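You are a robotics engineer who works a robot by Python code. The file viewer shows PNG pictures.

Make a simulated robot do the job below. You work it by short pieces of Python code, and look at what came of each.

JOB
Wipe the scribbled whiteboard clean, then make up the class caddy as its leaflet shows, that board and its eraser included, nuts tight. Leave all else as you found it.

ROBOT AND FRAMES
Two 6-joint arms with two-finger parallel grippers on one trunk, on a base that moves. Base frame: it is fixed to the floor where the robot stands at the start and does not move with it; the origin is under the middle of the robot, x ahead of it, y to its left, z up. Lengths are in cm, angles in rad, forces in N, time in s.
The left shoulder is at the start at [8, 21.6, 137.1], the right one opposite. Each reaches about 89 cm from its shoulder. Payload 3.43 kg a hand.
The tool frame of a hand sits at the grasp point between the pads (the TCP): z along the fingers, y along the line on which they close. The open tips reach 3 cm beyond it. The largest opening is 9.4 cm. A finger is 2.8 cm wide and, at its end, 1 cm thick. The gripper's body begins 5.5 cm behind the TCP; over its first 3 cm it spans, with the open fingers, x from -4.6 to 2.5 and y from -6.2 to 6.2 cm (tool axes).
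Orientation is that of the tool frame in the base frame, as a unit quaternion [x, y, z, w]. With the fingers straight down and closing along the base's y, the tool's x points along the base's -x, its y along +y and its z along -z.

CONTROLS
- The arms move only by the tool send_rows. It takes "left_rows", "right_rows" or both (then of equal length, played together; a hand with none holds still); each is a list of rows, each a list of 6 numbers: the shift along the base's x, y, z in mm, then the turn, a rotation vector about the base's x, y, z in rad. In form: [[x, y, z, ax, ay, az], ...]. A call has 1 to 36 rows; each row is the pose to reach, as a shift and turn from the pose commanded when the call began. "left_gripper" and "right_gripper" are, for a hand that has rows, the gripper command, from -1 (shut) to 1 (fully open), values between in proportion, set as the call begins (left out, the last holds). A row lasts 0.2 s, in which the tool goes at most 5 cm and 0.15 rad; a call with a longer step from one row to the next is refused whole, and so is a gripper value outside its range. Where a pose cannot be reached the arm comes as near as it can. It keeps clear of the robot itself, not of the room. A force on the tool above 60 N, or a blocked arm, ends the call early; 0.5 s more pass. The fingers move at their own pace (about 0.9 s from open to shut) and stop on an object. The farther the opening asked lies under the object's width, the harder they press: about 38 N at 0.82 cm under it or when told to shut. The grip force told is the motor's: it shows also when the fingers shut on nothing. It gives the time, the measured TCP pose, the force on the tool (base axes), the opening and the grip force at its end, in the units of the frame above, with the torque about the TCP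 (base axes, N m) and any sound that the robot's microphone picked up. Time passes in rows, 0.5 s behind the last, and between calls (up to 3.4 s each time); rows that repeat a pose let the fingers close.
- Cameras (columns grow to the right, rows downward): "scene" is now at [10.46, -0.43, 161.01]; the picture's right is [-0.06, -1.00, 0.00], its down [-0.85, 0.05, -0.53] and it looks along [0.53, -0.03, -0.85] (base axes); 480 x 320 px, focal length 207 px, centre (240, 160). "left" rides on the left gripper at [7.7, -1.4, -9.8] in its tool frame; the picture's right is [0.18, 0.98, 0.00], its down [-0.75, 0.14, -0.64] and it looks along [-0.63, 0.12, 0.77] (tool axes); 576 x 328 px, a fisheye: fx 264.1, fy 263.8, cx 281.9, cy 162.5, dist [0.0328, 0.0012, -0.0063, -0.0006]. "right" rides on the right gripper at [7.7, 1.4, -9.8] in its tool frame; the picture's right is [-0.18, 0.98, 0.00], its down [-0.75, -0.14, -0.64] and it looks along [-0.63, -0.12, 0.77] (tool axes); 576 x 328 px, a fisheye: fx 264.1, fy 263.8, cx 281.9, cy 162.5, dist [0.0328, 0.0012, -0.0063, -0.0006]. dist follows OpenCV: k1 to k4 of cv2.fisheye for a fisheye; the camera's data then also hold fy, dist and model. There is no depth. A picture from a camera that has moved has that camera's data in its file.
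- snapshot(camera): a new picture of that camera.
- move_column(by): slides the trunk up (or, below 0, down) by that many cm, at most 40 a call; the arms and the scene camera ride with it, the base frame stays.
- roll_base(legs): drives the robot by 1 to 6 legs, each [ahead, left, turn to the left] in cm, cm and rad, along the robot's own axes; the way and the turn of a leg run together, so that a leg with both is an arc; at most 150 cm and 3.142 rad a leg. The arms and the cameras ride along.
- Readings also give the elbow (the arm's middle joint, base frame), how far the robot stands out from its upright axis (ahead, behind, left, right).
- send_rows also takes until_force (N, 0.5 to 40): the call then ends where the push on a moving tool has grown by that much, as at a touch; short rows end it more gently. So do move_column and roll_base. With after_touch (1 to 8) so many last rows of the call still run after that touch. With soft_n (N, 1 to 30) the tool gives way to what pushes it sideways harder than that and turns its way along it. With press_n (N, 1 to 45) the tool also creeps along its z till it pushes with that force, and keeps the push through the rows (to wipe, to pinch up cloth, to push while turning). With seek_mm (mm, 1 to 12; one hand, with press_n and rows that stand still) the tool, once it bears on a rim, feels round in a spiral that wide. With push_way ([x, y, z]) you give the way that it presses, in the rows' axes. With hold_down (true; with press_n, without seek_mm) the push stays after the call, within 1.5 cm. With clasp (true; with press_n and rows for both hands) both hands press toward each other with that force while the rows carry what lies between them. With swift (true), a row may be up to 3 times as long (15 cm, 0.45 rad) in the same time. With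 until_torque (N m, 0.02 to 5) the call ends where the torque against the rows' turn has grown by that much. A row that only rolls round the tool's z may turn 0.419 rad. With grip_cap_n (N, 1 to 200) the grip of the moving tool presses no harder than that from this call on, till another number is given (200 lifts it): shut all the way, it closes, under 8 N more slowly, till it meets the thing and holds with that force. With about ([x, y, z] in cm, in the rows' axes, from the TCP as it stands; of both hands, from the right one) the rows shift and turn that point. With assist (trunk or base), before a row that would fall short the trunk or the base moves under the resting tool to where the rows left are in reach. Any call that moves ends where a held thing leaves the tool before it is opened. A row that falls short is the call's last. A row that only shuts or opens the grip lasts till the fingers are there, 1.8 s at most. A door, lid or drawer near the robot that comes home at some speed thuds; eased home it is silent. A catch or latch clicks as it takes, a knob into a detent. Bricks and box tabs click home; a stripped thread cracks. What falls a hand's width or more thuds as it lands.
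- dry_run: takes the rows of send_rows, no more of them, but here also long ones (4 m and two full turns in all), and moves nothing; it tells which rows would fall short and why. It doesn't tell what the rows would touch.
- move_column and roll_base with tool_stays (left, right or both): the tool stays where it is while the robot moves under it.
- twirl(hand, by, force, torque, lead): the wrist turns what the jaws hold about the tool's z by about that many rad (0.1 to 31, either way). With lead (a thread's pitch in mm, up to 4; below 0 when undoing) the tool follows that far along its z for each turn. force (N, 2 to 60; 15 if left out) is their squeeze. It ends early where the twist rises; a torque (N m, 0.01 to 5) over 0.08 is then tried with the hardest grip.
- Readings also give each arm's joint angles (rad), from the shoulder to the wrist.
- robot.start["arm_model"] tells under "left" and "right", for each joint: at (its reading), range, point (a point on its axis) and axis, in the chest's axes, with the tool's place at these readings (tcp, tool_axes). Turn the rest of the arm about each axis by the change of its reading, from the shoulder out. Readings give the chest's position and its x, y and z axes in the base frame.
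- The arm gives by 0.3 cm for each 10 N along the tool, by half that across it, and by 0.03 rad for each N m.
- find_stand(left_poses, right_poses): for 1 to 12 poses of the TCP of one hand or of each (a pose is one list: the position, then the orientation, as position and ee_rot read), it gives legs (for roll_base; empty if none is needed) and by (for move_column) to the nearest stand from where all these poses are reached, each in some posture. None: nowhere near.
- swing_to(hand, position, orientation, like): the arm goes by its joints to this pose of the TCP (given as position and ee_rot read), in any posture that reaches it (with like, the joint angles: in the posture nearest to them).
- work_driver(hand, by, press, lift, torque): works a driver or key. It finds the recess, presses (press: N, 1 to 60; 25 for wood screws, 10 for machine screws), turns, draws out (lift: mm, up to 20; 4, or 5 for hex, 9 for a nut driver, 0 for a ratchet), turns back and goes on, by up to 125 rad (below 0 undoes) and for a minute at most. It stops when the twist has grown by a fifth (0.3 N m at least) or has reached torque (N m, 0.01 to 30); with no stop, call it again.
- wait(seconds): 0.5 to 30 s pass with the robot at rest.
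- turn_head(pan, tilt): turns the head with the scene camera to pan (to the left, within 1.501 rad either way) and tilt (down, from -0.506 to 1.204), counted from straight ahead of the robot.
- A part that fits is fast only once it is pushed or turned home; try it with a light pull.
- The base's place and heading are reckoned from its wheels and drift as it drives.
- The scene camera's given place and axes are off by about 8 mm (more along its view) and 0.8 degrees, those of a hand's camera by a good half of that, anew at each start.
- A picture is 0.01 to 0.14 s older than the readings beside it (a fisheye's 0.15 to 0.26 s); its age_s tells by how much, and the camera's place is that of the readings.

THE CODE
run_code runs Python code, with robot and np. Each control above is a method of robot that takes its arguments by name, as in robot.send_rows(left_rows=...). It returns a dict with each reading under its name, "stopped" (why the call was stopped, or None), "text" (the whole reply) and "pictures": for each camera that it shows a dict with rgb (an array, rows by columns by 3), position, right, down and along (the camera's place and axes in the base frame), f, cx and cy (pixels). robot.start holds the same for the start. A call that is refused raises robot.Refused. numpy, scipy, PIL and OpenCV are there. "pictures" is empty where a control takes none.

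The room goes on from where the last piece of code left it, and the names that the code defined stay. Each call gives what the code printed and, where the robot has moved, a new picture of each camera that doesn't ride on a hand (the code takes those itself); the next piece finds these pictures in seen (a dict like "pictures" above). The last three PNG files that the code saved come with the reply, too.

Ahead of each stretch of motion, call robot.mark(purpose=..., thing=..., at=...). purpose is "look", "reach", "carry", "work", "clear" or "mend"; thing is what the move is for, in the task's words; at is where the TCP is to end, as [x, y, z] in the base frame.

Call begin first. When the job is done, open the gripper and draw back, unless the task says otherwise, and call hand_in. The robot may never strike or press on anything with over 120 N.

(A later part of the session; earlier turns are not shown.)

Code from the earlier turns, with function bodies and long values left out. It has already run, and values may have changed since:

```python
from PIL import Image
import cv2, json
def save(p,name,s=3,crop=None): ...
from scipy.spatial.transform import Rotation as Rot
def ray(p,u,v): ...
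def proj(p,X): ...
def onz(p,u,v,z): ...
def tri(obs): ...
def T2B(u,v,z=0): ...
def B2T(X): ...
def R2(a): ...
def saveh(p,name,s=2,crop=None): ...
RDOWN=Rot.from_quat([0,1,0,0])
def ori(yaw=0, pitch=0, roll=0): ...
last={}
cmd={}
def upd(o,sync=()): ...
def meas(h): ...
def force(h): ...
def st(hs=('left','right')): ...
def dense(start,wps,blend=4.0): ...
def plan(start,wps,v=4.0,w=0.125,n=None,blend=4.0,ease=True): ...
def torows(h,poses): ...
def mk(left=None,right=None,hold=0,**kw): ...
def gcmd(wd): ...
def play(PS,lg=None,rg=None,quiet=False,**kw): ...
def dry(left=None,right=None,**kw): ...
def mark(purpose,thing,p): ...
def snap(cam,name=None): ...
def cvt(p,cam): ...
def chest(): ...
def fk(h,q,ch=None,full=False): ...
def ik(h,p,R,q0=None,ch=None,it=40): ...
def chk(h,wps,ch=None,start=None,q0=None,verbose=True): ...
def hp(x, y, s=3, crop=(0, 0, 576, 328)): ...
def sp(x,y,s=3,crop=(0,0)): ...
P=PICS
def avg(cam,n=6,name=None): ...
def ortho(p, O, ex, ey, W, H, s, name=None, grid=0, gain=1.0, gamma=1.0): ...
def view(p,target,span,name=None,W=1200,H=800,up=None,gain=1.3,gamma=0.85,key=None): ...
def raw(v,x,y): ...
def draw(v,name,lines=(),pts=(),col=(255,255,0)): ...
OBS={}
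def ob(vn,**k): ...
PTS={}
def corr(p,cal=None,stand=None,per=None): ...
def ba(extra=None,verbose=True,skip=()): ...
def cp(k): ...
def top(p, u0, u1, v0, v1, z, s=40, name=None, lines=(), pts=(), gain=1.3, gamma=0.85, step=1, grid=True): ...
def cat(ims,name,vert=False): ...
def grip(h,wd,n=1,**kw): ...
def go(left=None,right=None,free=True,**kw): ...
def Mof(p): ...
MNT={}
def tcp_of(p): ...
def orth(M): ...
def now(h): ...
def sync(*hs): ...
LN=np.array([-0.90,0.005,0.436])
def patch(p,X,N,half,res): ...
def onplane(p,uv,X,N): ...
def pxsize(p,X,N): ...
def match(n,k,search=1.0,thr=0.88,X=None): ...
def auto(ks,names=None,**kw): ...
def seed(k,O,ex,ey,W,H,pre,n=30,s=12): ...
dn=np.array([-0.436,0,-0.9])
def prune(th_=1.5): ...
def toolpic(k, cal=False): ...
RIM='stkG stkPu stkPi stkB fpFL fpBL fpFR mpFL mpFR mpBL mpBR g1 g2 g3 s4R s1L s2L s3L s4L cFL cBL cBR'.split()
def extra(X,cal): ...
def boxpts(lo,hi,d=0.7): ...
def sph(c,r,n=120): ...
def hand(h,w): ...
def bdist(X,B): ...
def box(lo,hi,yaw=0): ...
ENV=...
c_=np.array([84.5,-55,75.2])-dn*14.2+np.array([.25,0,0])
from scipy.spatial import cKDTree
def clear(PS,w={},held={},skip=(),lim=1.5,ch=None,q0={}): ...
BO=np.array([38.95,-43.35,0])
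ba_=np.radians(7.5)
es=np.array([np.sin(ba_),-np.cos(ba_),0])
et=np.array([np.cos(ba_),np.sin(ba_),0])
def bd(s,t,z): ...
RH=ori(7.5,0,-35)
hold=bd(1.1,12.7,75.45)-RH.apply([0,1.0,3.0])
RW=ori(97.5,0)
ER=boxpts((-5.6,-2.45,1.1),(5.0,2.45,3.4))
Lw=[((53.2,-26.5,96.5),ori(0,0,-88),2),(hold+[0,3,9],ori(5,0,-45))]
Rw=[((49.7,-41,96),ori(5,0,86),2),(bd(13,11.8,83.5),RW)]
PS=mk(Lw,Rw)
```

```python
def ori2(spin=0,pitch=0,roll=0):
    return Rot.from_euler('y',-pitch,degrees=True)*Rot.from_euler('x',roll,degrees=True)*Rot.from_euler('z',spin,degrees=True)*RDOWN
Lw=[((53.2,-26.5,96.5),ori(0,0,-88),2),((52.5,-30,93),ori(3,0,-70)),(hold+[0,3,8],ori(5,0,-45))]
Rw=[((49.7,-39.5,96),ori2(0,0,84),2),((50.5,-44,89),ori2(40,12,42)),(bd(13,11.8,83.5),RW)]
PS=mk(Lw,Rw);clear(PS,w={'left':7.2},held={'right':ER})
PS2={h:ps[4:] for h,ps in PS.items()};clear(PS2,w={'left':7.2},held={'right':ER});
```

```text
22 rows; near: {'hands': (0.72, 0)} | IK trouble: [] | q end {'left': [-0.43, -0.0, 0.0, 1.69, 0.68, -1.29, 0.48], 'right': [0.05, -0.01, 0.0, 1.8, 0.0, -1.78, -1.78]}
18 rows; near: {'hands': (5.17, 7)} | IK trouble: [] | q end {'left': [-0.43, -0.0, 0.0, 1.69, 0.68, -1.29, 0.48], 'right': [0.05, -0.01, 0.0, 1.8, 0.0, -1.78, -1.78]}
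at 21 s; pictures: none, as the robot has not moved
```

```python
def prepend(PS,n): return {h:[cmd[h]]*n+ps for h,ps in PS.items()}
mark('carry','eraser to the scribbled whiteboard',bd(13,11.8,83.5))
play(prepend(PS,3),lg=7.2)
pr=avg('right',2,'R8');pl=avg('left',2,'L8');ps=avg('scene',2,'S8')
saveh(pr,'r.png',2);saveh(pl,'l.png',2)
print(now('left')[0],cmd['left'][0],now('right')[0],cmd['right'][0])
```

```text
left p [ 51.48 -38.97  86.3 ] z [ 0.059 -0.705 -0.706] y [-0.06   0.704 -0.708] F [-0.2 -1.4  0.7] Tq [0.   0.03 0.02] w 7.19 gf 0.1 q [-0.43  0.    0.    1.69  0.69 -1.3   0.48]
right p [ 52.42 -54.8   83.58] z [-0.001 -0.003 -1.   ] y [-0.991 -0.134  0.001] F [-0.2  0.2  0. ] Tq [-0.04  0.01  0.04] w 4.86 gf 38.3 q [ 0.06 -0.01  0.    1.8  -0.   -1.79 -1.78]
t 27.5 stopped None chest [  9.8 -30.4 137.2] ["left joints allow a turn about the tool's z of: [3.491, -2.443]", "right joints allow a turn about the tool's z of: [4.712, -1.222]"]
[ 51.396 -39.02   86.471] [ 51.567 -38.889  86.481] [ 52.411 -54.716  83.415] [ 52.346 -54.699  83.5  ]
at 27 s; pictures: scene, r.png, l.png
```

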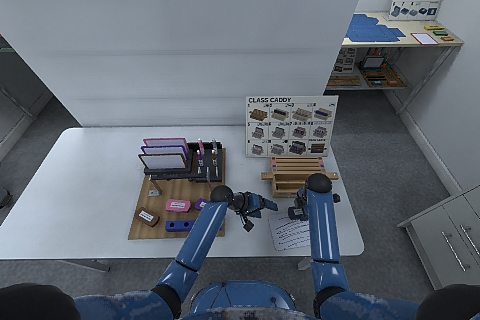

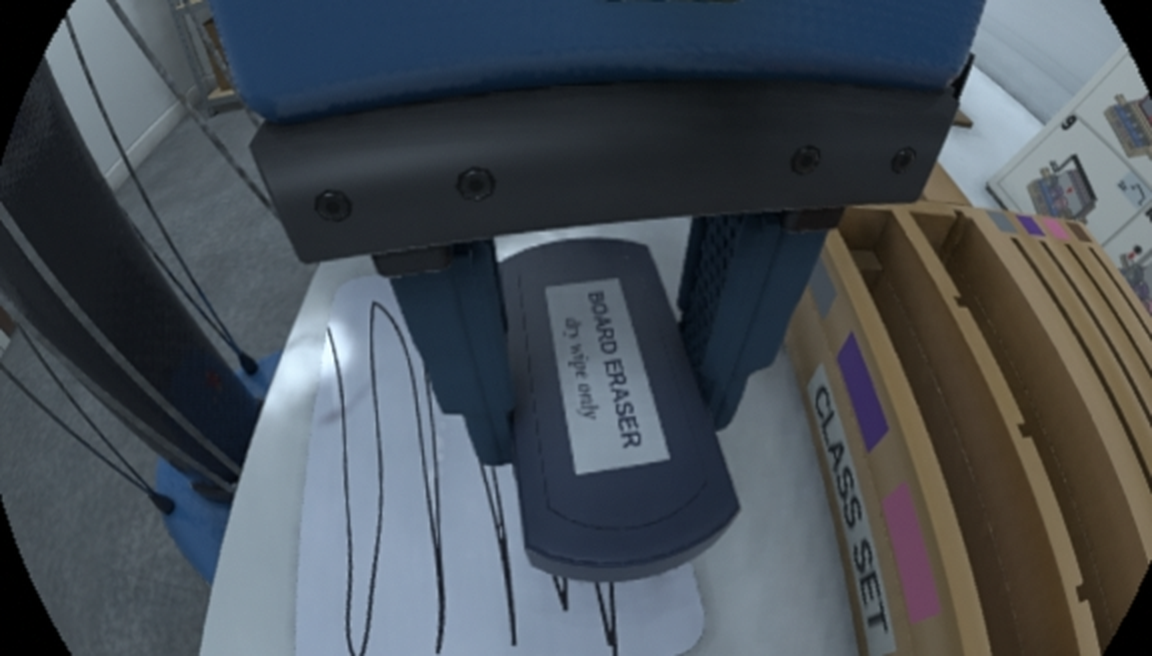

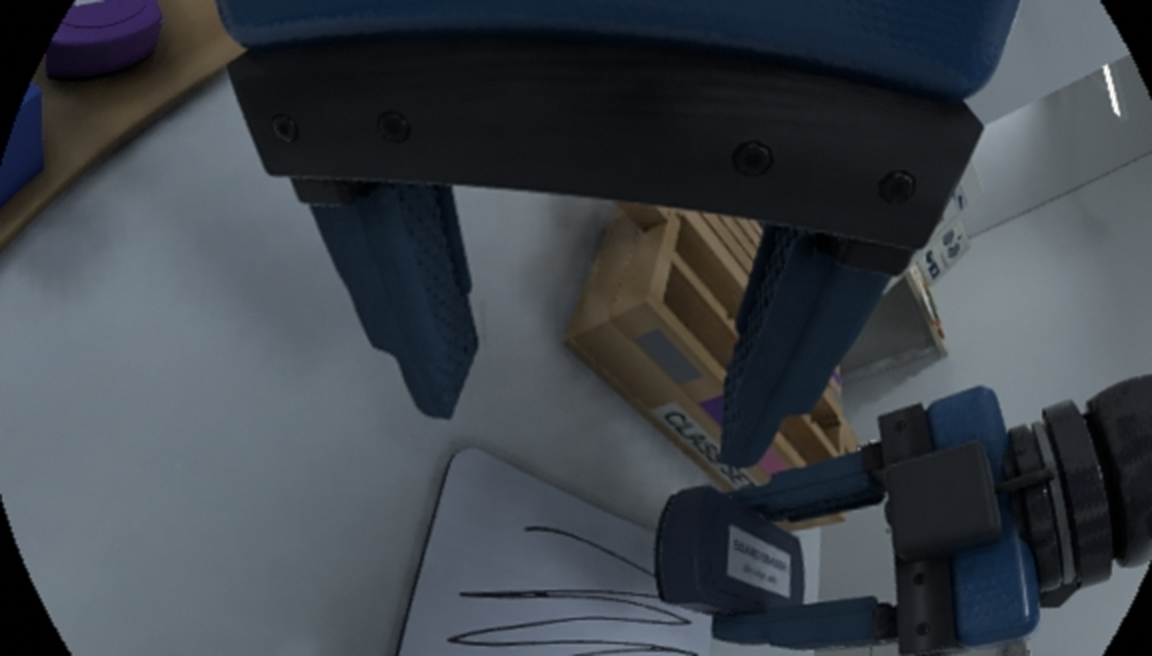

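```python
mark('reach','corner of the scribbled whiteboard, to hold it',hold)
go([(hold+[0,0.3,4],ori(7.5,0,-37)),(hold+[0,0,0.6],RH)],[(bd(12,11.8,79.7),RW)],lg=0,v=2.0)
mark('work','hold the whiteboard down',hold)
o=play({'left':[cmd['left']]*6},press_n=12,push_way=[0,0,-1],hold_down=True)
print(now('left')[0],hold)
pl=avg('left',2,'L9');pr=avg('right',2,'R9');saveh(pl,'l.png',2)
```

```text
left p [ 51.75 -41.74  79.06] z [ 0.075 -0.568 -0.82 ] y [-0.11   0.812 -0.573] F [-0.2  0.1 -0.6] Tq [ 0.01 -0.01  0.02] w 0.0 gf 26.1 q [-0.56  0.08  0.    1.43  0.5  -1.14  0.59]
right p [ 52.09 -53.78  79.79] z [-0.002 -0.001 -1.   ] y [-0.991 -0.134  0.002] F [0.3 0.1 0.3] Tq [ 0.04 -0.02  0.01] w 4.86 gf 37.8 q [ 0.03 -0.02  0.    1.7  -0.   -1.67 -1.75]
t 29.1 stopped None chest [  9.8 -30.4 137.2] ["left joints allow a turn about the tool's z of: [3.491, -2.269]", "right joints allow a turn about the tool's z of: [4.712, -1.222]"]
left p [ 51.7 -41.6  78. ] z [ 0.081 -0.573 -0.815] y [-0.109  0.808 -0.579] F [-0.2  1.1 10.4] Tq [-0.05  0.05 -0.07] w 0.0 gf 26.4 q [-0.56  0.09  0.    1.39  0.51 -1.1   0.56]
t 30.6 stopped None chest [  9.6 -30.3 136.9] ['left_mean force: [-1.65, -0.24, 6.66]', 'left_still pressing with: 12', 'right_mean force: [-0.19, -0.14, -0.08]', "left joints allow a turn about the tool's z of: [3.491, -2.443]"]
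[ 51.699 -41.701  78.015] [ 51.567 -41.889  78.481]
at 31 s; pictures: scene, l.png
```

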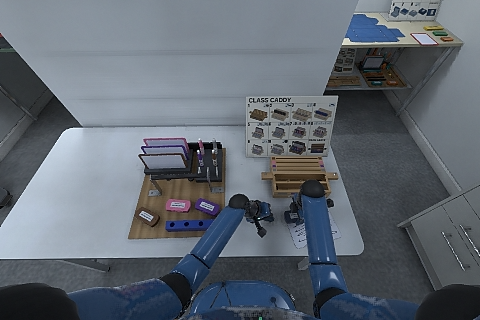

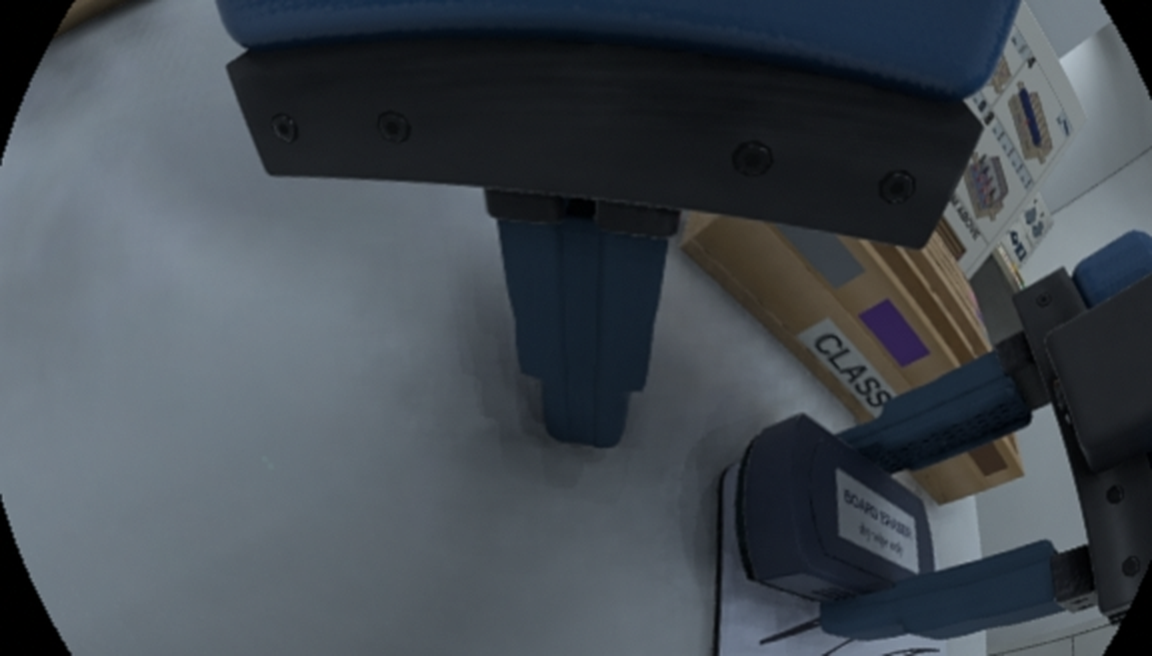

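```python
ps=avg('scene',3,'S9')
cat([top(cp(k),34,60,-74,-40,75.4,28,gain=1.6) for k in ('R9','S9')],'a')
top(cp('L9'),40,60,-64,-40,75.4,35,'b',gain=2)
```

```text
at 31 s; pictures: a.png, b.png
```

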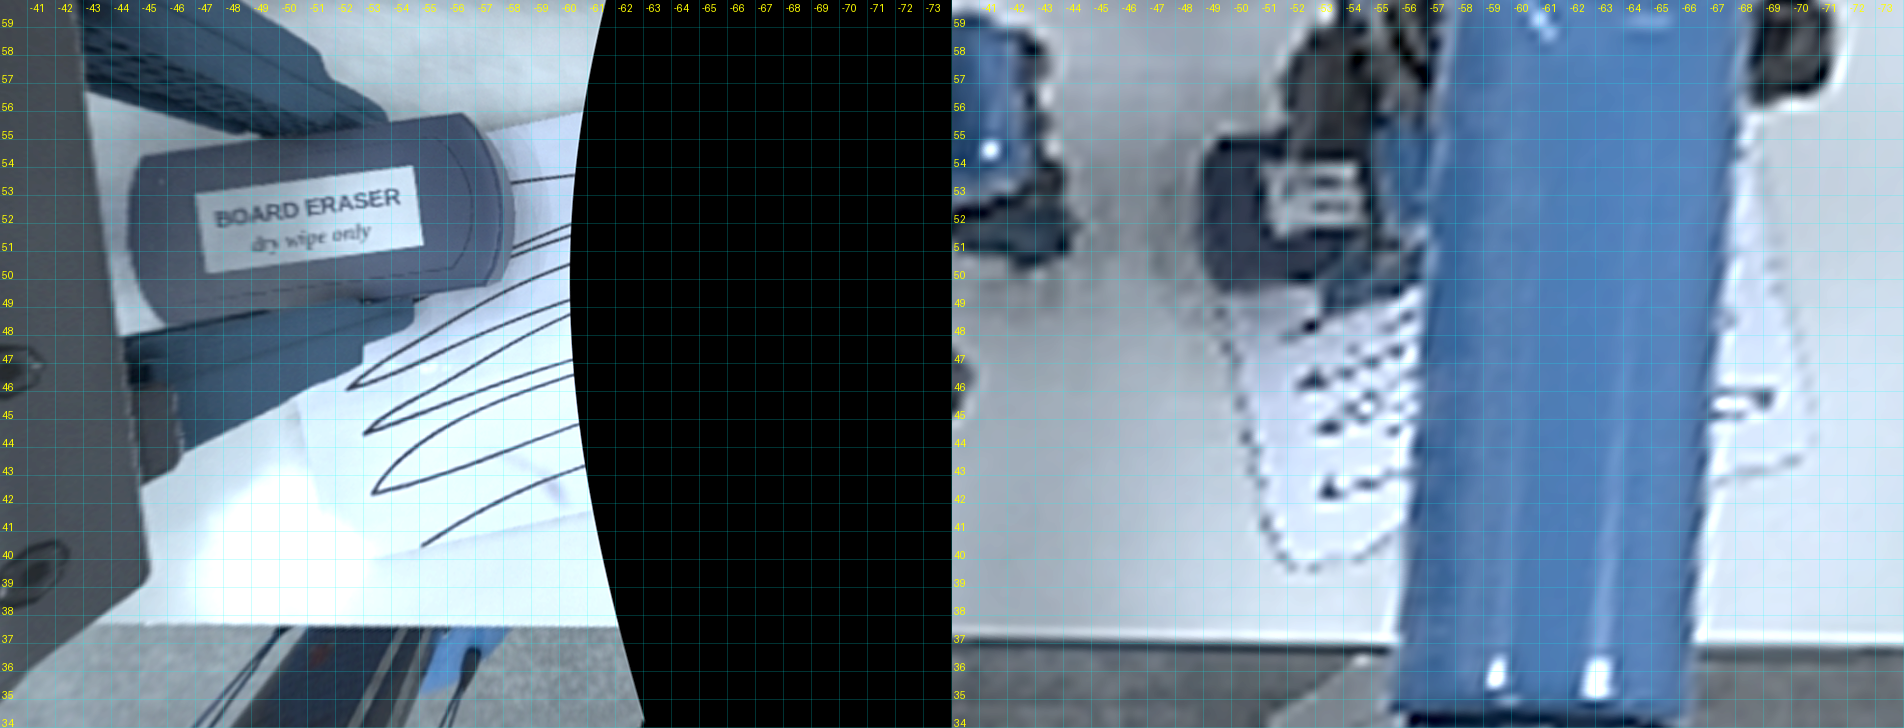

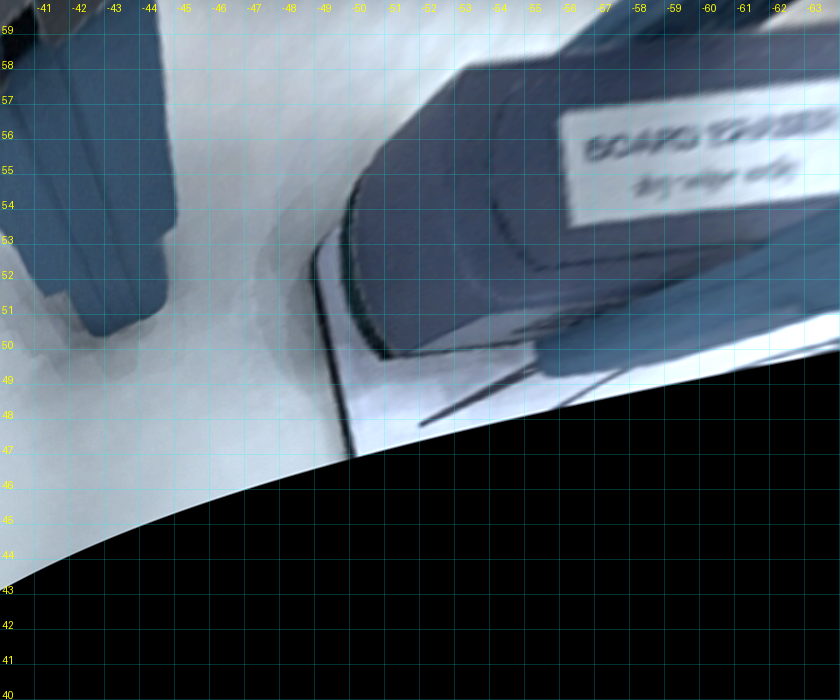

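```python
BO=np.array([39.3,-51.5,0]);ba_=np.radians(11.5);es=np.array([np.sin(ba_),-np.cos(ba_),0]);et=np.array([np.cos(ba_),np.sin(ba_),0])
RH=ori(11.5,0,-35);hold=bd(1.15,12.6,75.4)-RH.apply([0,0.85,2.95]);RW=ori(101.5,0)
sync();p0=cmd['left'][0]
Lw=[(p0+[0,0,1.8],cmd['left'][1],0.8),(hold+[0,0,1.8],RH,0.8),(hold+[0,0,0.6],RH)];Rw=[(bd(13,11.8,79.6),RW)]
PS=mk(Lw,Rw,v=2.5);clear(PS,held={'right':ER},lim=1.0)
mark('mend','corner of the whiteboard, which slid aside',hold)
play(PS)
mark('work','hold the whiteboard down',hold)
o=play({'left':[cmd['left']]*6},press_n=14,push_way=[0,0,-1],hold_down=True)
print(now('left')[0],hold)
pl=avg('left',2,'L9');pr=avg('right',2,'R9');saveh(pl,'l.png',2)
```

```text
6 rows; near: {('left', 'fing', 'table'): (0.66, 0), 'hands': (4.05, 4)} | IK trouble: [] | q end {'left': [-0.72, 0.21, 0.0, 1.27, 0.41, -1.0, 0.81], 'right': [0.25, 0.05, 0.0, 1.61, 0.0, -1.66, -2.04]}
left p [ 51.72 -48.96  78.35] z [ 0.114 -0.556 -0.823] y [-0.16   0.807 -0.568] F [-0.5 -0.1  0.8] Tq [-0.01 -0.01  0.  ] w 0.0 gf 26.3 q [-0.72  0.21  0.    1.25  0.41 -0.99  0.79]
right p [ 53.61 -62.06  79.65] z [-0.     0.004 -1.   ] y [-0.982 -0.188 -0.001] F [0.6 0.3 0.2] Tq [-0.04  0.02 -0.02] w 4.86 gf 37.9 q [ 0.25  0.05  0.    1.6   0.   -1.66 -2.03]
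t 32.8 stopped None chest [  9.8 -30.4 137.1] ["left joints allow a turn about the tool's z of: [3.665, -2.094]", "right joints allow a turn about the tool's z of: [4.887, -0.873]"]
left p [ 51.76 -49.    78.03] z [ 0.115 -0.565 -0.817] y [-0.155  0.802 -0.577] F [-1.2  2.2 13.8] Tq [-0.07 -0.01  0.  ] w 0.0 gf 26.8 q [-0.72  0.22  0.    1.23  0.42 -0.97  0.78]
t 34.2 stopped None chest [  9.6 -30.2 137.2] ['left_mean force: [-1.2, -0.18, 11.7]', 'left_still pressing with: 14', 'right_mean force: [0.25, 0.08, 0.18]', "left joints allow a turn about the tool's z of: [3.665, -2.094]"]
[ 51.754 -49.252  78.228] [ 51.678 -49.139  78.304]
at 34 s; pictures: scene, l.png
```

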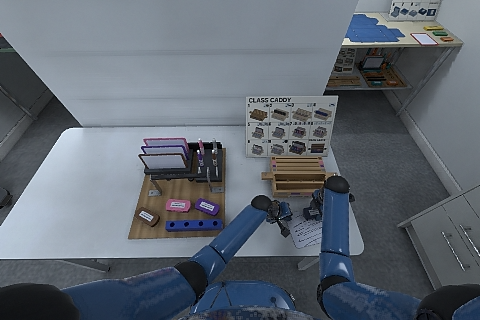

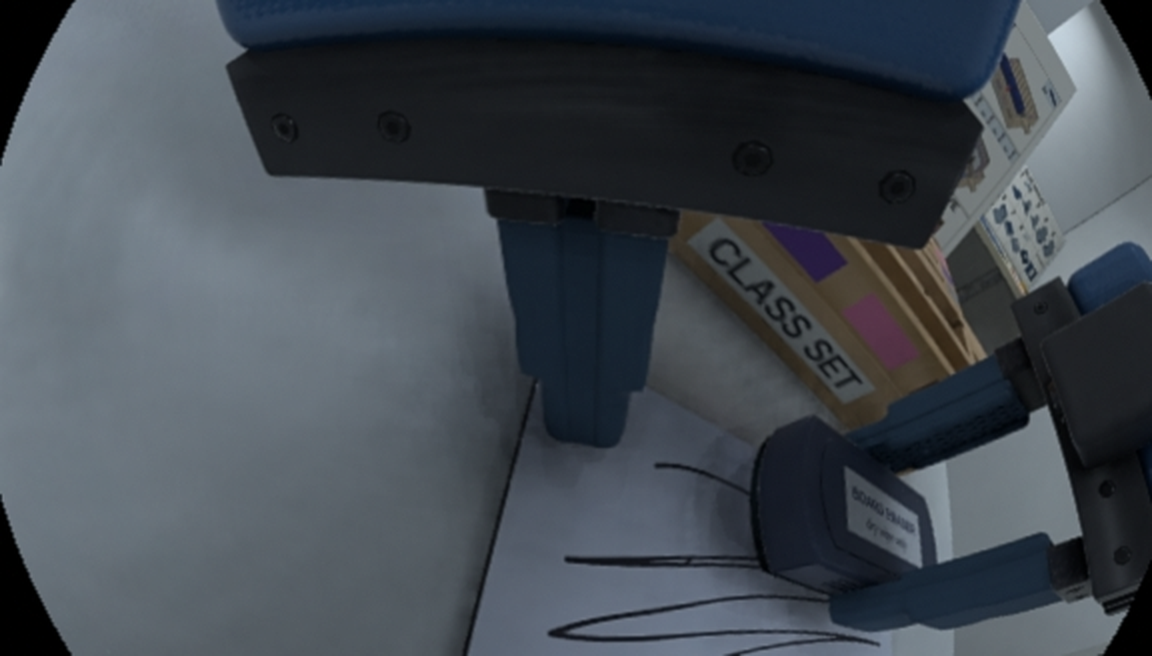

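```python
sync();z0=cmd['right'][0][2]
Rw=[(bd(8.9,11.7,z0),RW,0.3),(bd(17.2,11.7,z0),RW,0.3),(bd(8.9,11.0,z0),RW)]
PS=mk(None,Rw,v=2.5);clear({'right':[(p-[0,0,0.8],R) for p,R in PS['right']]},held={'right':ER},lim=0.6,skip=('table',))
mark('work','wipe the scribbled whiteboard',bd(8.9,11,78.8))
o=play(prepend(PS,4),press_n=8)
print(o['text'][-400:]);st(('left',))
pl=avg('left',2,'L10');pr=avg('right',2,'R10');ps=avg('scene',2,'S10');saveh(pl,'l.png',2)
def bline(): return [[bd(0,0,0),bd(19.6,0,0),bd(19.6,14.3,0),bd(0,14.3,0),bd(0,0,0)]]
cat([top(cp(k),35,60,-74,-45,75.35,28,gain=1.5,lines=bline(),grid=False) for k in ('R10','S10')],'a')
```

```text
11 rows; near: {'hands': (0.52, 10)} | IK trouble: [] | q end {'right': [0.15, -0.01, 0.0, 1.65, 0.0, -1.64, -1.95]}
right p [ 51.88 -58.07  78.85] z [ 0.    -0.004 -1.   ] y [-0.979 -0.204  0.001] F [ 0.7 -3.3  7. ] Tq [0.18 0.22 0.03] w 4.86 gf 38.0 q [ 0.15 -0.01  0.    1.65 -0.   -1.63 -1.95]
t 37.6 stopped None chest [  9.6 -30.2 137.2] ['left_still pressing with: 14', "right joints allow a turn about the tool's z of: [4.887, -1.047]"]
634, -1.948]
right_elbow: [52.55, -21.11, 100.52]
right joints allow a turn about the tool's z of: [4.887, -1.047]
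trunk travel left (down, up): [-70.3, 13.7]
robot x, y, heading: [28.95, -13.57, 0.802]
stands out: [47.9, 40.8, 32.5, 37.2]
chest position: [28.67, -13.57, 137.17]
chest axes: [[0.6966, 0.7175, 0.0015], [-0.7175, 0.6966, -0.0007], [-0.0015, -0.0006, 1.0]]
head pan, tilt: [0.0, 0.948]
left p [ 51.77 -49.01  78.03] z [ 0.115 -0.566 -0.816] y [-0.155  0.801 -0.578] F [ 0.3  0.3 12.6] Tq [-0.11  0.01  0.04] w 0.0 gf 26.9 q [-0.72  0.22  0.    1.23  0.42 -0.97  0.78]
t 37.6 stopped None chest [  9.6 -30.2 137.2] ['left_still pressing with: 14', "right joints allow a turn about the tool's z of: [4.887, -1.047]"]
at 38 s; pictures: scene, l.png, a.png
```

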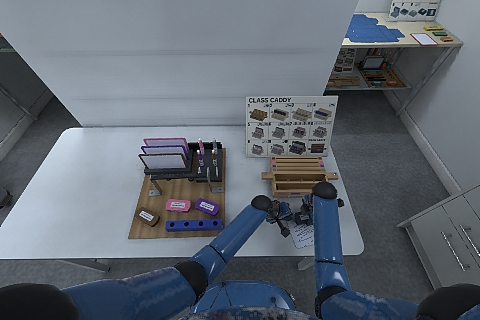

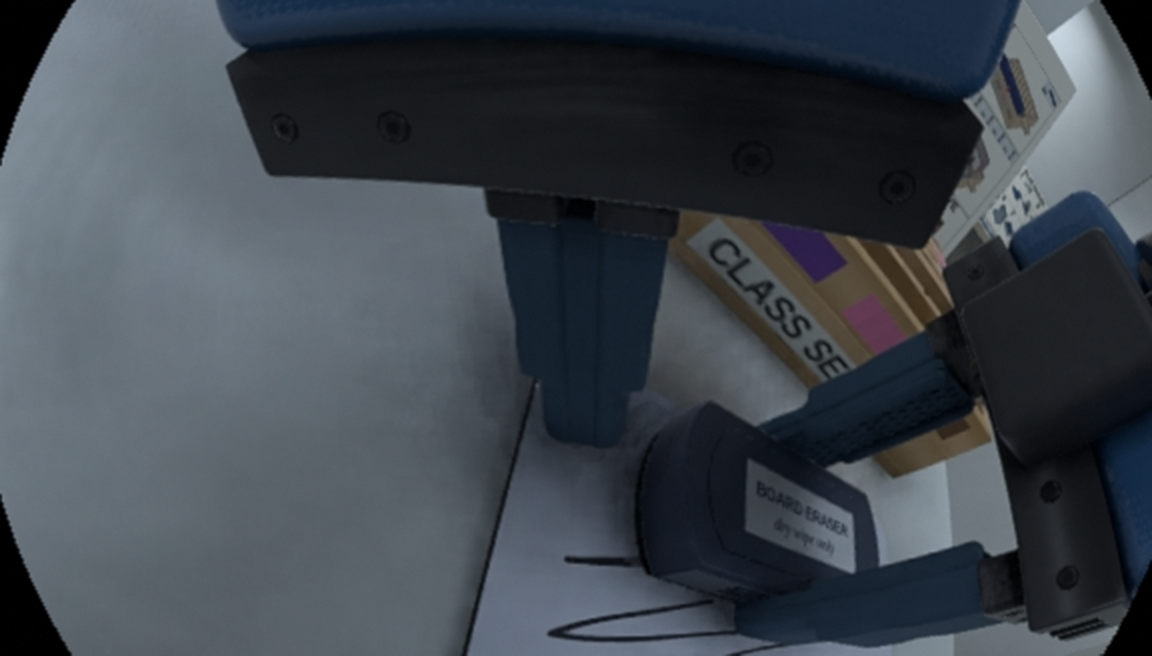

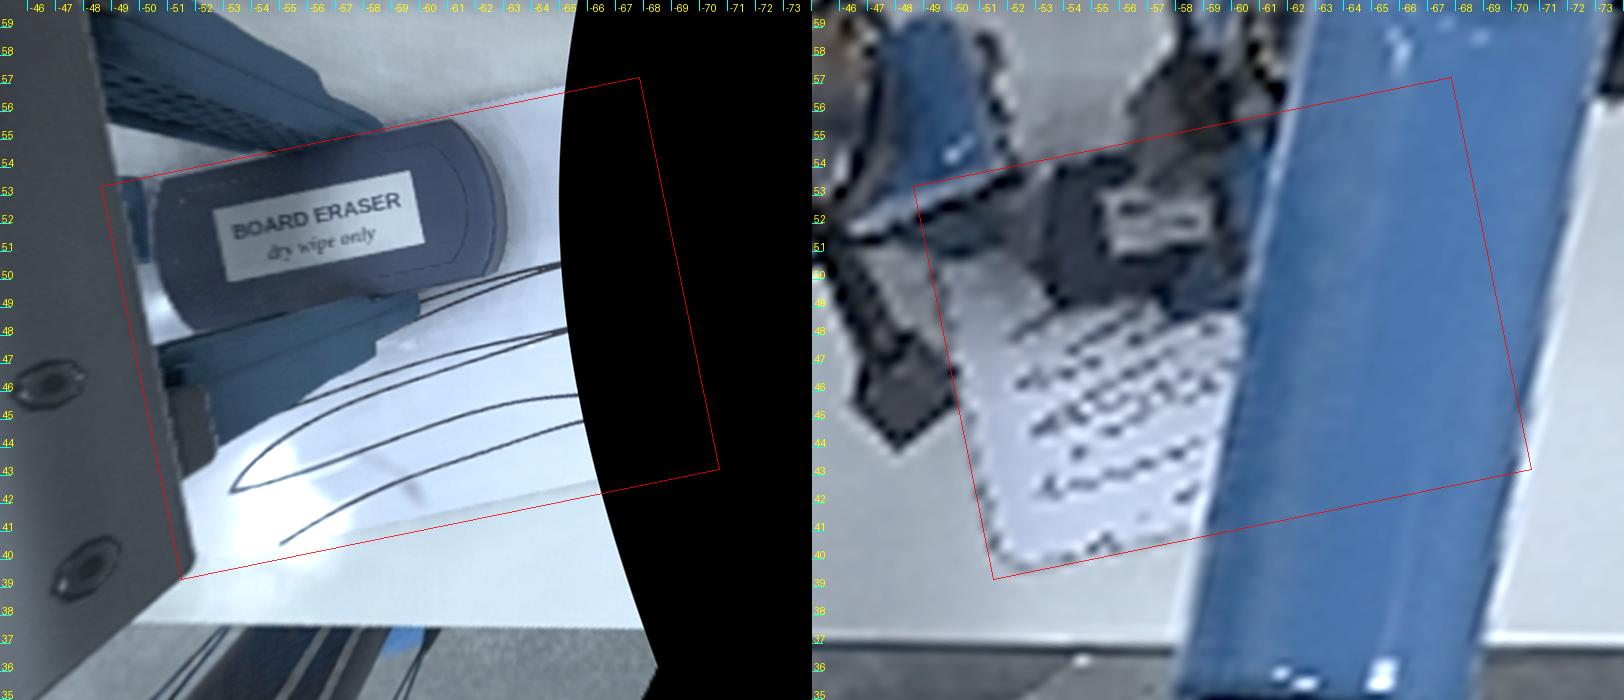

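```python
sync();z0=cmd['right'][0][2]
pts_=[(9.1,8.2),(6.3,7.9),(17.3,8.4),(17.3,6.2),(5.8,5.9),(5.8,3.9),(17.3,4.0),(17.3,1.7),(5.5,1.3),(11,1.6)]
Rw=[(bd(s,t,z0),RW,0.8) for s,t in pts_]
PS=mk(None,Rw,v=2.6);clear(PS,held={'right':ER},lim=0.6,skip=('table',))
```

```text
26 rows; near: {'hands': (0.64, 0)} | IK trouble: [] | q end {'right': [0.35, -0.22, 0.0, 1.84, 0.0, -1.63, -2.14]}
at 38 s; pictures: none, as the robot has not moved
```

```python
mark('work','wipe the scribbled whiteboard',bd(11,1.6,78.8))
PS=mk(None,Rw,v=2.4,n=32)
o=play(PS,press_n=8)
pl=avg('left',2,'L11');pr=avg('right',2,'R11');ps=avg('scene',2,'S11');saveh(pl,'l.png',2)
cat([top(cp(k),35,60,-74,-45,75.35,28,gain=1.2,lines=bline(),grid=False) for k in ('R11','S11')],'a')
```

```text
right p [ 42.91 -61.72  78.65] z [ 0.002 -0.004 -1.   ] y [-0.981 -0.194 -0.001] F [-0.7  3.2  8.2] Tq [-0.22  0.03 -0.02] w 4.86 gf 37.5 q [ 0.34 -0.22  0.    1.85 -0.   -1.63 -2.13]
t 44.4 stopped None chest [  9.5 -30.1 137.2] ['left_still pressing with: 14', "right joints allow a turn about the tool's z of: [5.061, -0.873]"]
at 44 s; pictures: scene, l.png, a.png
```

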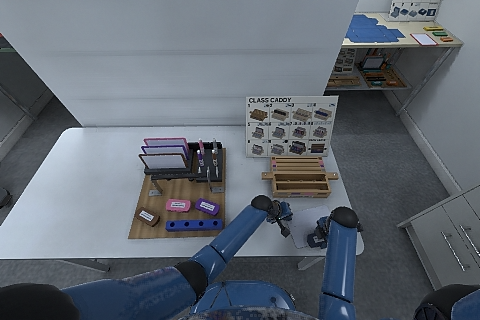

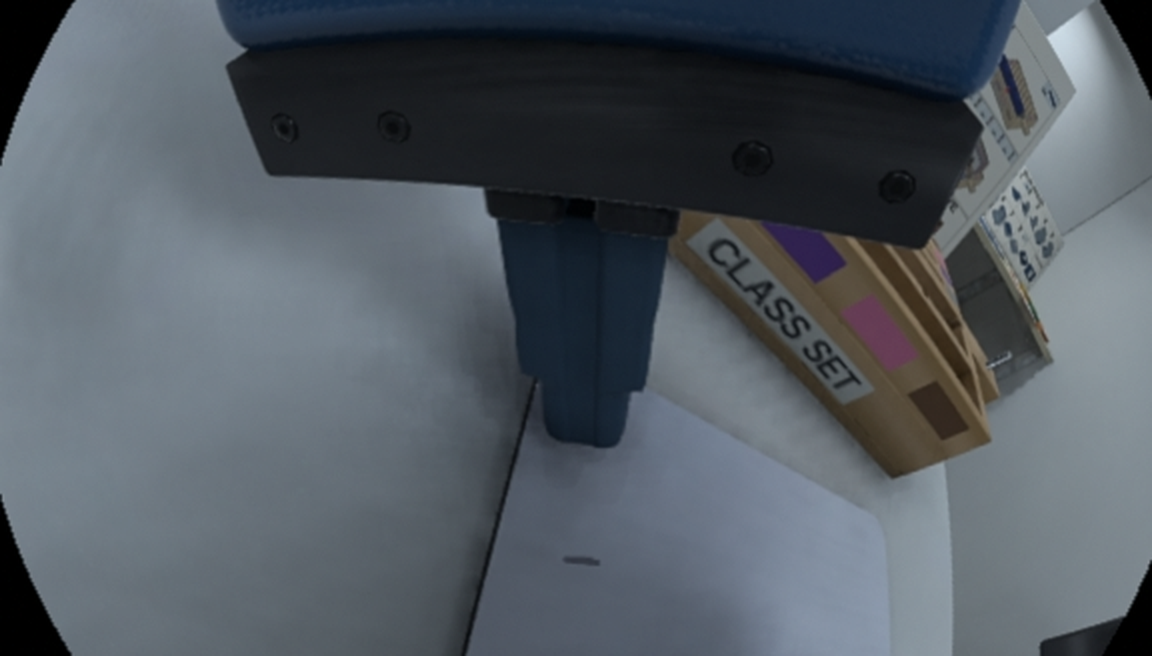

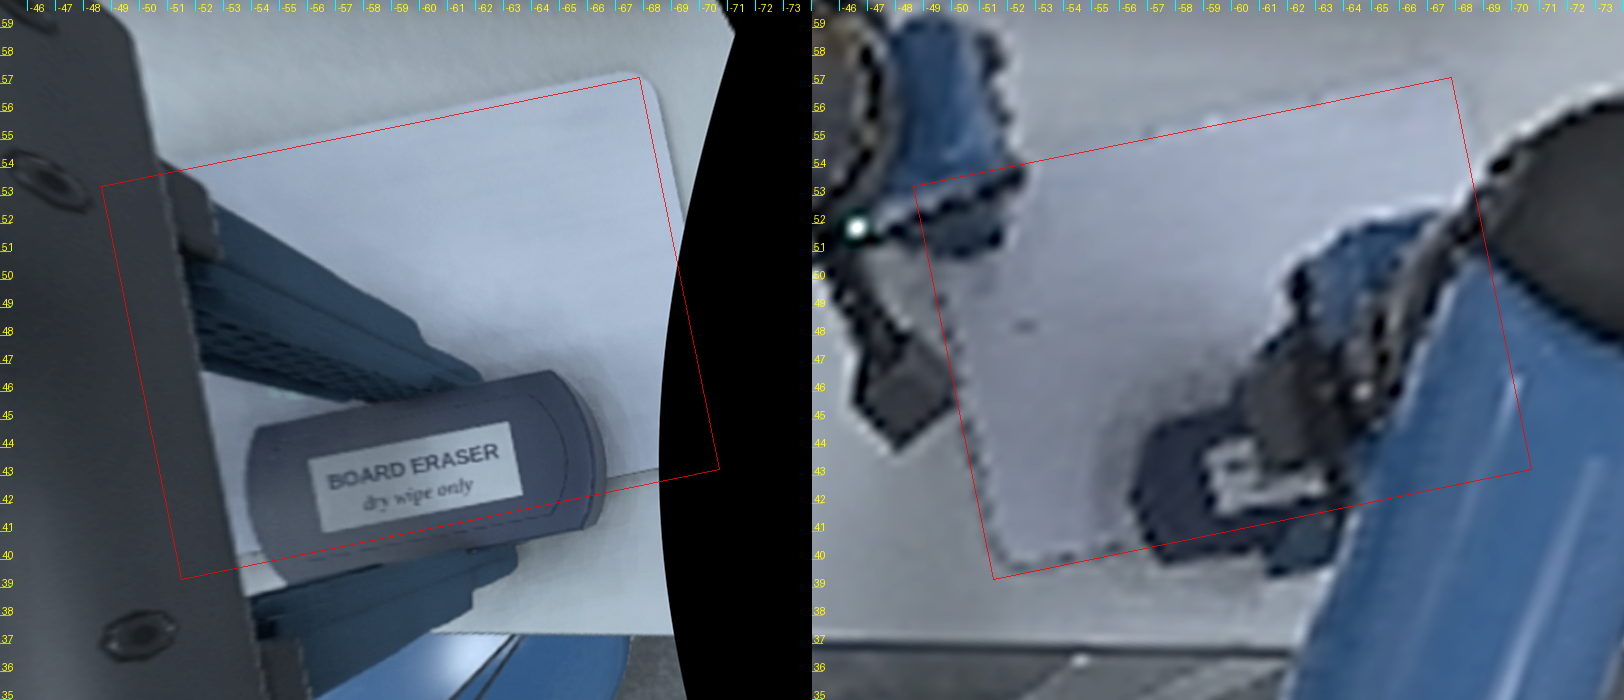

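```python
print(B2T(onz(cp('L11'),*hp(581,561,2),75.35))*0, [round(float((onz(cp('L11'),*hp(x,y,2),75.35)-BO)@e),2) for x,y in ((565,559),(599,563)) for e in (es,et)])
sync();z0=cmd['right'][0][2]
pts_=[(5.6,2.5),(5.7,7.0),(9.5,7.4),(5.7,7.1),(9.5,7.4),(5.7,7.1),(11.5,7.0)]
Rw=[(bd(s,t,z0),RW,0.3) for s,t in pts_]
PS=mk(None,Rw,v=1.9);clear(PS,held={'right':ER},lim=0.6,skip=('table',))
```

```text
[-0. -0.  0.] [2.34, 8.36, 3.35, 8.55]
18 rows; near: {'hands': (1.0, 13)} | IK trouble: [] | q end {'right': [0.27, -0.08, 0.0, 1.71, 0.0, -1.64, -2.07]}
at 44 s; pictures: none, as the robot has not moved
```

```python
mark('work','wipe the last dash off the whiteboard',bd(11.5,7,78.8))
o=play(PS,press_n=9)
mark('clear','eraser off the whiteboard',bd(15,8,90))
go(right=[(bd(12,7,82),RW),(bd(16,7,90),ori(95,0))])
pl=avg('left',6,'L12');pr=avg('right',6,'R12');ps=avg('scene',4,'S12')
def enh(im,k=4):
    a=np.asarray(im).astype(np.float32);b=cv2.GaussianBlur(a,(0,0),25);return Image.fromarray(np.clip(150+(a-b)*k,0,255).astype(np.uint8))
ims=[top(cp(k),36,59,-74,-46,75.35,22,gain=1.2,grid=False) for k in ('R12','L12','S12')]
cat(ims,'a');cat([enh(i) for i in ims],'b')
```

```text
right p [ 48.35 -61.34  78.66] z [-0.001  0.002 -1.   ] y [-0.98  -0.2    0.001] F [0.1 2.7 9.3] Tq [-0.36  0.06 -0.03] w 4.86 gf 37.9 q [ 0.27 -0.08  0.    1.72  0.   -1.64 -2.06]
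t 48.4 stopped None chest [  9.5 -30.1 137.2] ['left_still pressing with: 14', "right joints allow a turn about the tool's z of: [5.061, -0.873]"]
right p [ 49.37 -65.92  89.53] z [ 0.001  0.012 -1.   ] y [-0.996 -0.089 -0.002] F [ 0.3 -0.9 -0.3] Tq [-0.02  0.02 -0.04] w 4.86 gf 38.3 q [ 0.39  0.02  0.    1.96  0.01 -1.98 -2.07]
t 50.7 stopped None chest [  9.6 -30.3 137.2] ['left_still pressing with: 14', "right joints allow a turn about the tool's z of: [5.061, -0.873]"]
at 51 s; pictures: scene, a.png, b.png
```

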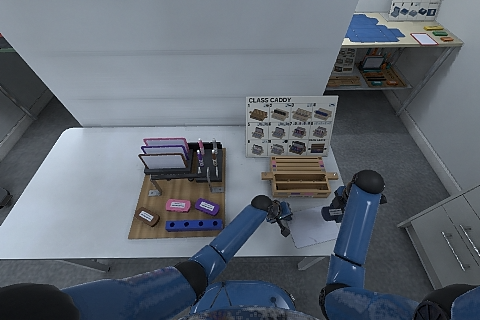

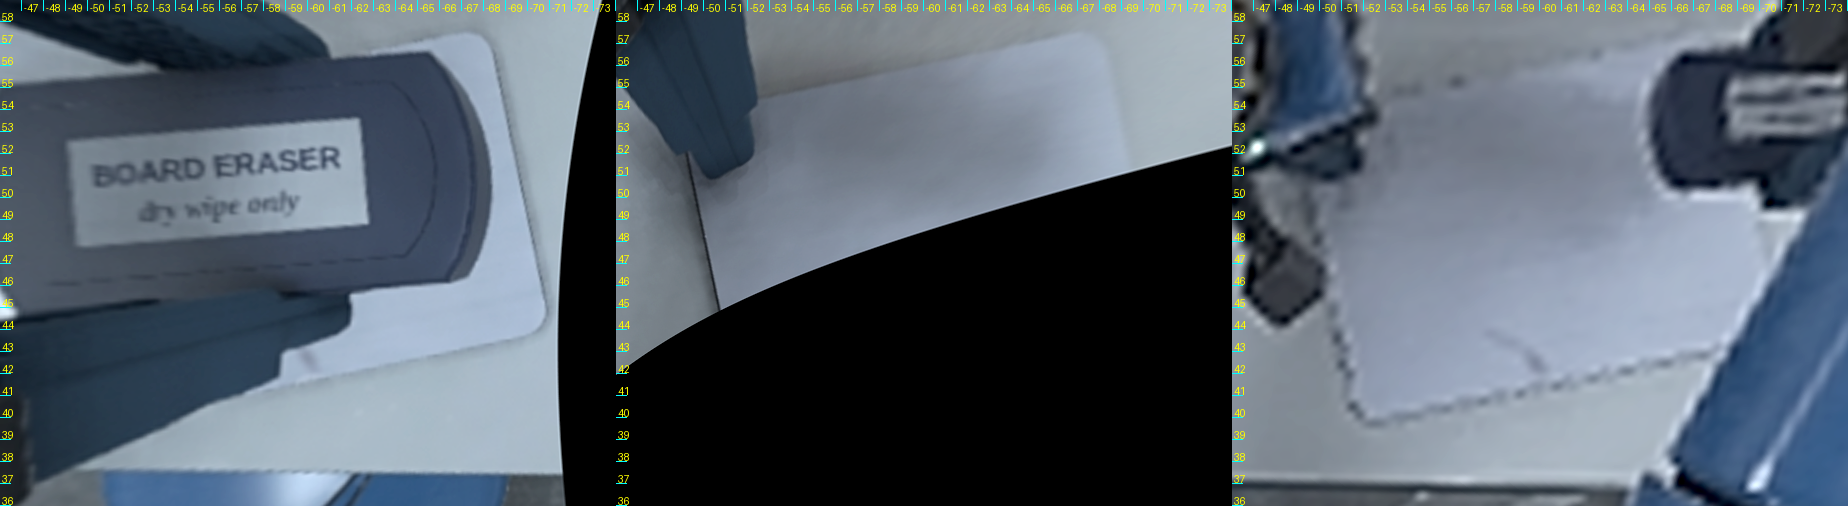

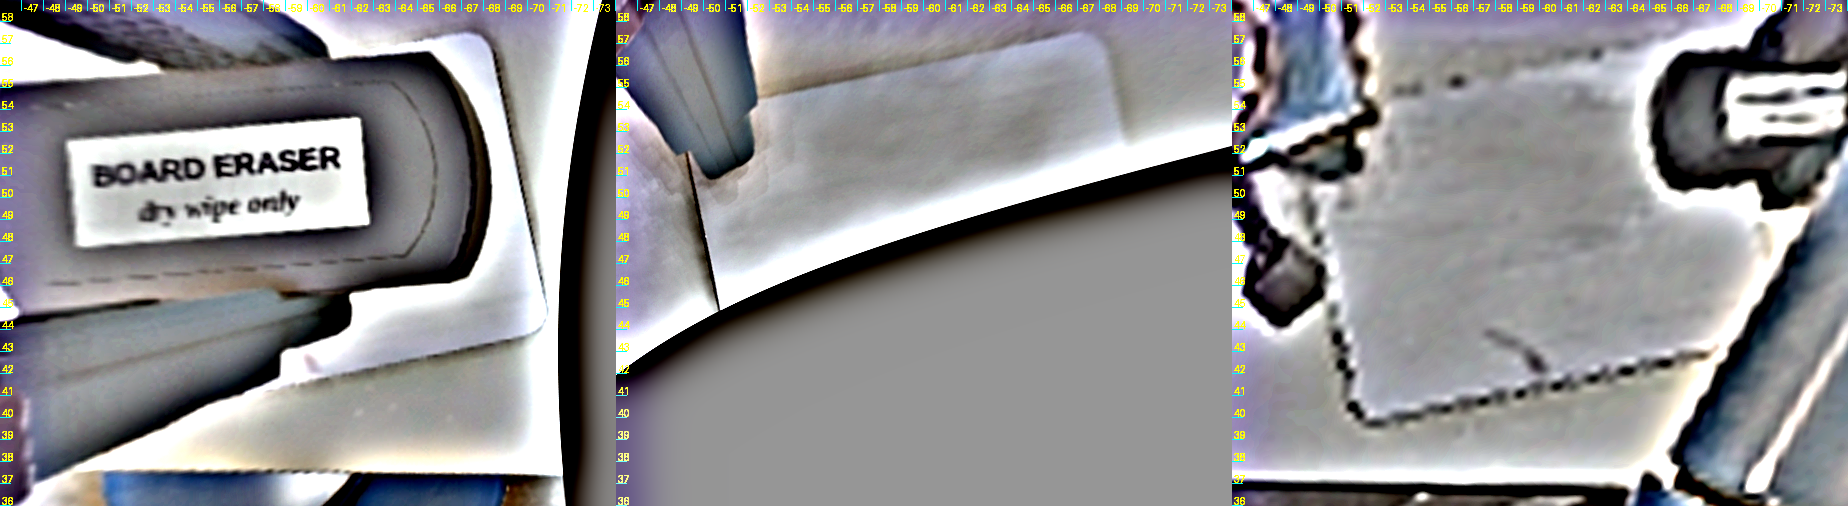

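```python
def bpatch(k,O,ang,s0,s1,t0,t1,sc=50):
    a=np.radians(ang);e_s=np.array([np.sin(a),-np.cos(a),0]);e_t=np.array([np.cos(a),np.sin(a),0])
    return ortho(cp(k),np.array([*O,75.35])+s0*e_s+t1*e_t,e_s,-e_t,s1-s0,t1-t0,sc)
ims=[bpatch('R8',(38.95,-43.35),7.5,4,12,-1,5),bpatch('R10',(39.3,-51.5),11.5,4,12,-1,5),bpatch('R12',(39.3,-51.5),11.5,4,12,-1,5),bpatch('S12',(39.3,-51.5),11.5,4,12,-1,5)]
cat([Image.fromarray(i) for i in ims],'a')
for i in ims[:3]:
    g=i[:,:,1].astype(float);row=g[168:185,205:285].mean(0);print((row.min()/np.median(row[-20:])).round(3))
```

```text
0.795
0.765
0.832
at 51 s; pictures: a.png
```

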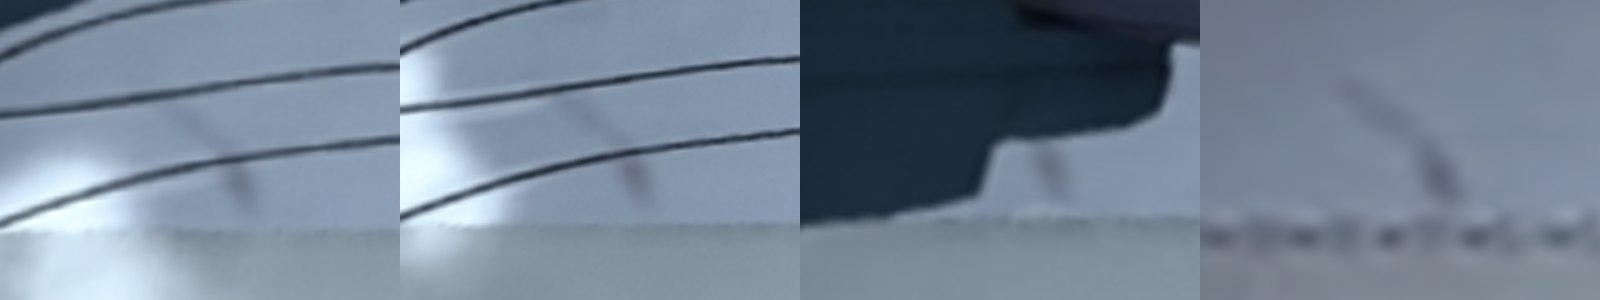

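```python
mark('work','rub the faint stain on the whiteboard',bd(8,2.3,78.7))
go(right=[(bd(12,3.5,82.5),RW),(bd(11,2.3,79.2),RW)],v=3.5)
sync('right');z0=cmd['right'][0][2]
PS=mk(None,[(bd(s,2.3,z0),RW,0.3) for s in (6,11.5,6,11.5,6,12.5)],v=2.4)
play(prepend(PS,3),press_n=16)
mark('clear','eraser off the whiteboard',bd(16,7,88))
go(right=[(bd(13,3,82),RW),(bd(16,7.3,87.5),ori(95,0))])
pr=avg('right',6,'R13');ps=avg('scene',6,'S13')
ims=[bpatch(k,(39.3,-51.5),11.5,4,12,-1,5) for k in ('R12','R13','S12','S13')]
cat([Image.fromarray(i) for i in ims],'a')
for i in ims:
    g=i[:,:,1].astype(float);row=g[168:185,205:295].mean(0);print((row.min()/np.median(row[-15:])).round(3))
```

```text
right p [ 43.74 -61.7   79.25] z [ 0.001 -0.002 -1.   ] y [-0.98  -0.198 -0.001] F [-0.8  1.2  0.1] Tq [-0.01  0.02  0.01] w 4.86 gf 37.9 q [ 0.33 -0.21  0.    1.86 -0.   -1.65 -2.12]
t 52.4 stopped None chest [  9.6 -30.3 137.2] ['left_still pressing with: 14', "right joints allow a turn about the tool's z of: [5.061, -0.873]"]
right p [ 44.13 -63.07  78.79] z [-0.001  0.002 -1.   ] y [-0.98  -0.2    0.001] F [-1.4  5.8 15.3] Tq [-0.04 -0.03  0.04] w 4.86 gf 38.0 q [ 0.37 -0.18  0.    1.81  0.   -1.64 -2.17]
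t 56.6 stopped None chest [  9.6 -30.1 137.1] ['left_still pressing with: 14', "right joints allow a turn about the tool's z of: [5.061, -0.698]"]
right p [ 49.55 -65.71  86.92] z [-0.007 -0.003 -1.   ] y [-0.996 -0.086  0.008] F [-0.1  0.5  0.7] Tq [-0.04 -0.01 -0.02] w 4.86 gf 37.6 q [ 0.38  0.    0.    1.89 -0.   -1.9  -2.06]
t 57.9 stopped None chest [  9.6 -30.3 137. ] ['left_still pressing with: 14', "right joints allow a turn about the tool's z of: [5.061, -0.873]"]
0.797
0.321
0.73
0.724
at 58 s; pictures: scene, a.png
```

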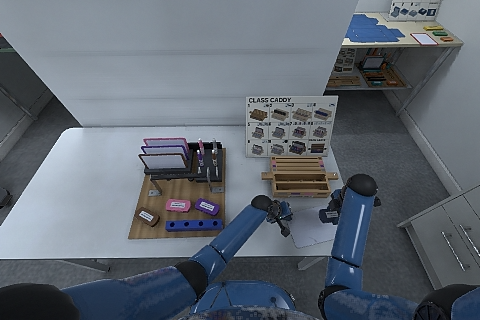

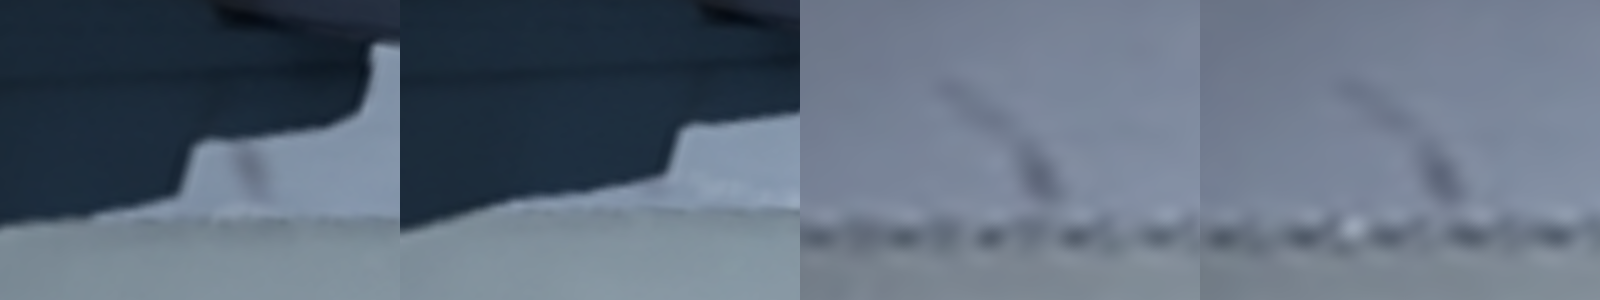

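```python
view(cp('R8'),(15,-30,50),90,'a',W=900,H=900,gain=2,up=np.array([0,0,1.]))
view(cp('S13'),(28,-30,25),60,'b',W=900,H=600,gain=1.6)
print(cp('R8')['position'],cp('S13')['position'])
```

```text
[ 51.654 -62.632  93.411] [ 21.054 -30.169 161.494]
at 58 s; pictures: a.png, b.png
```

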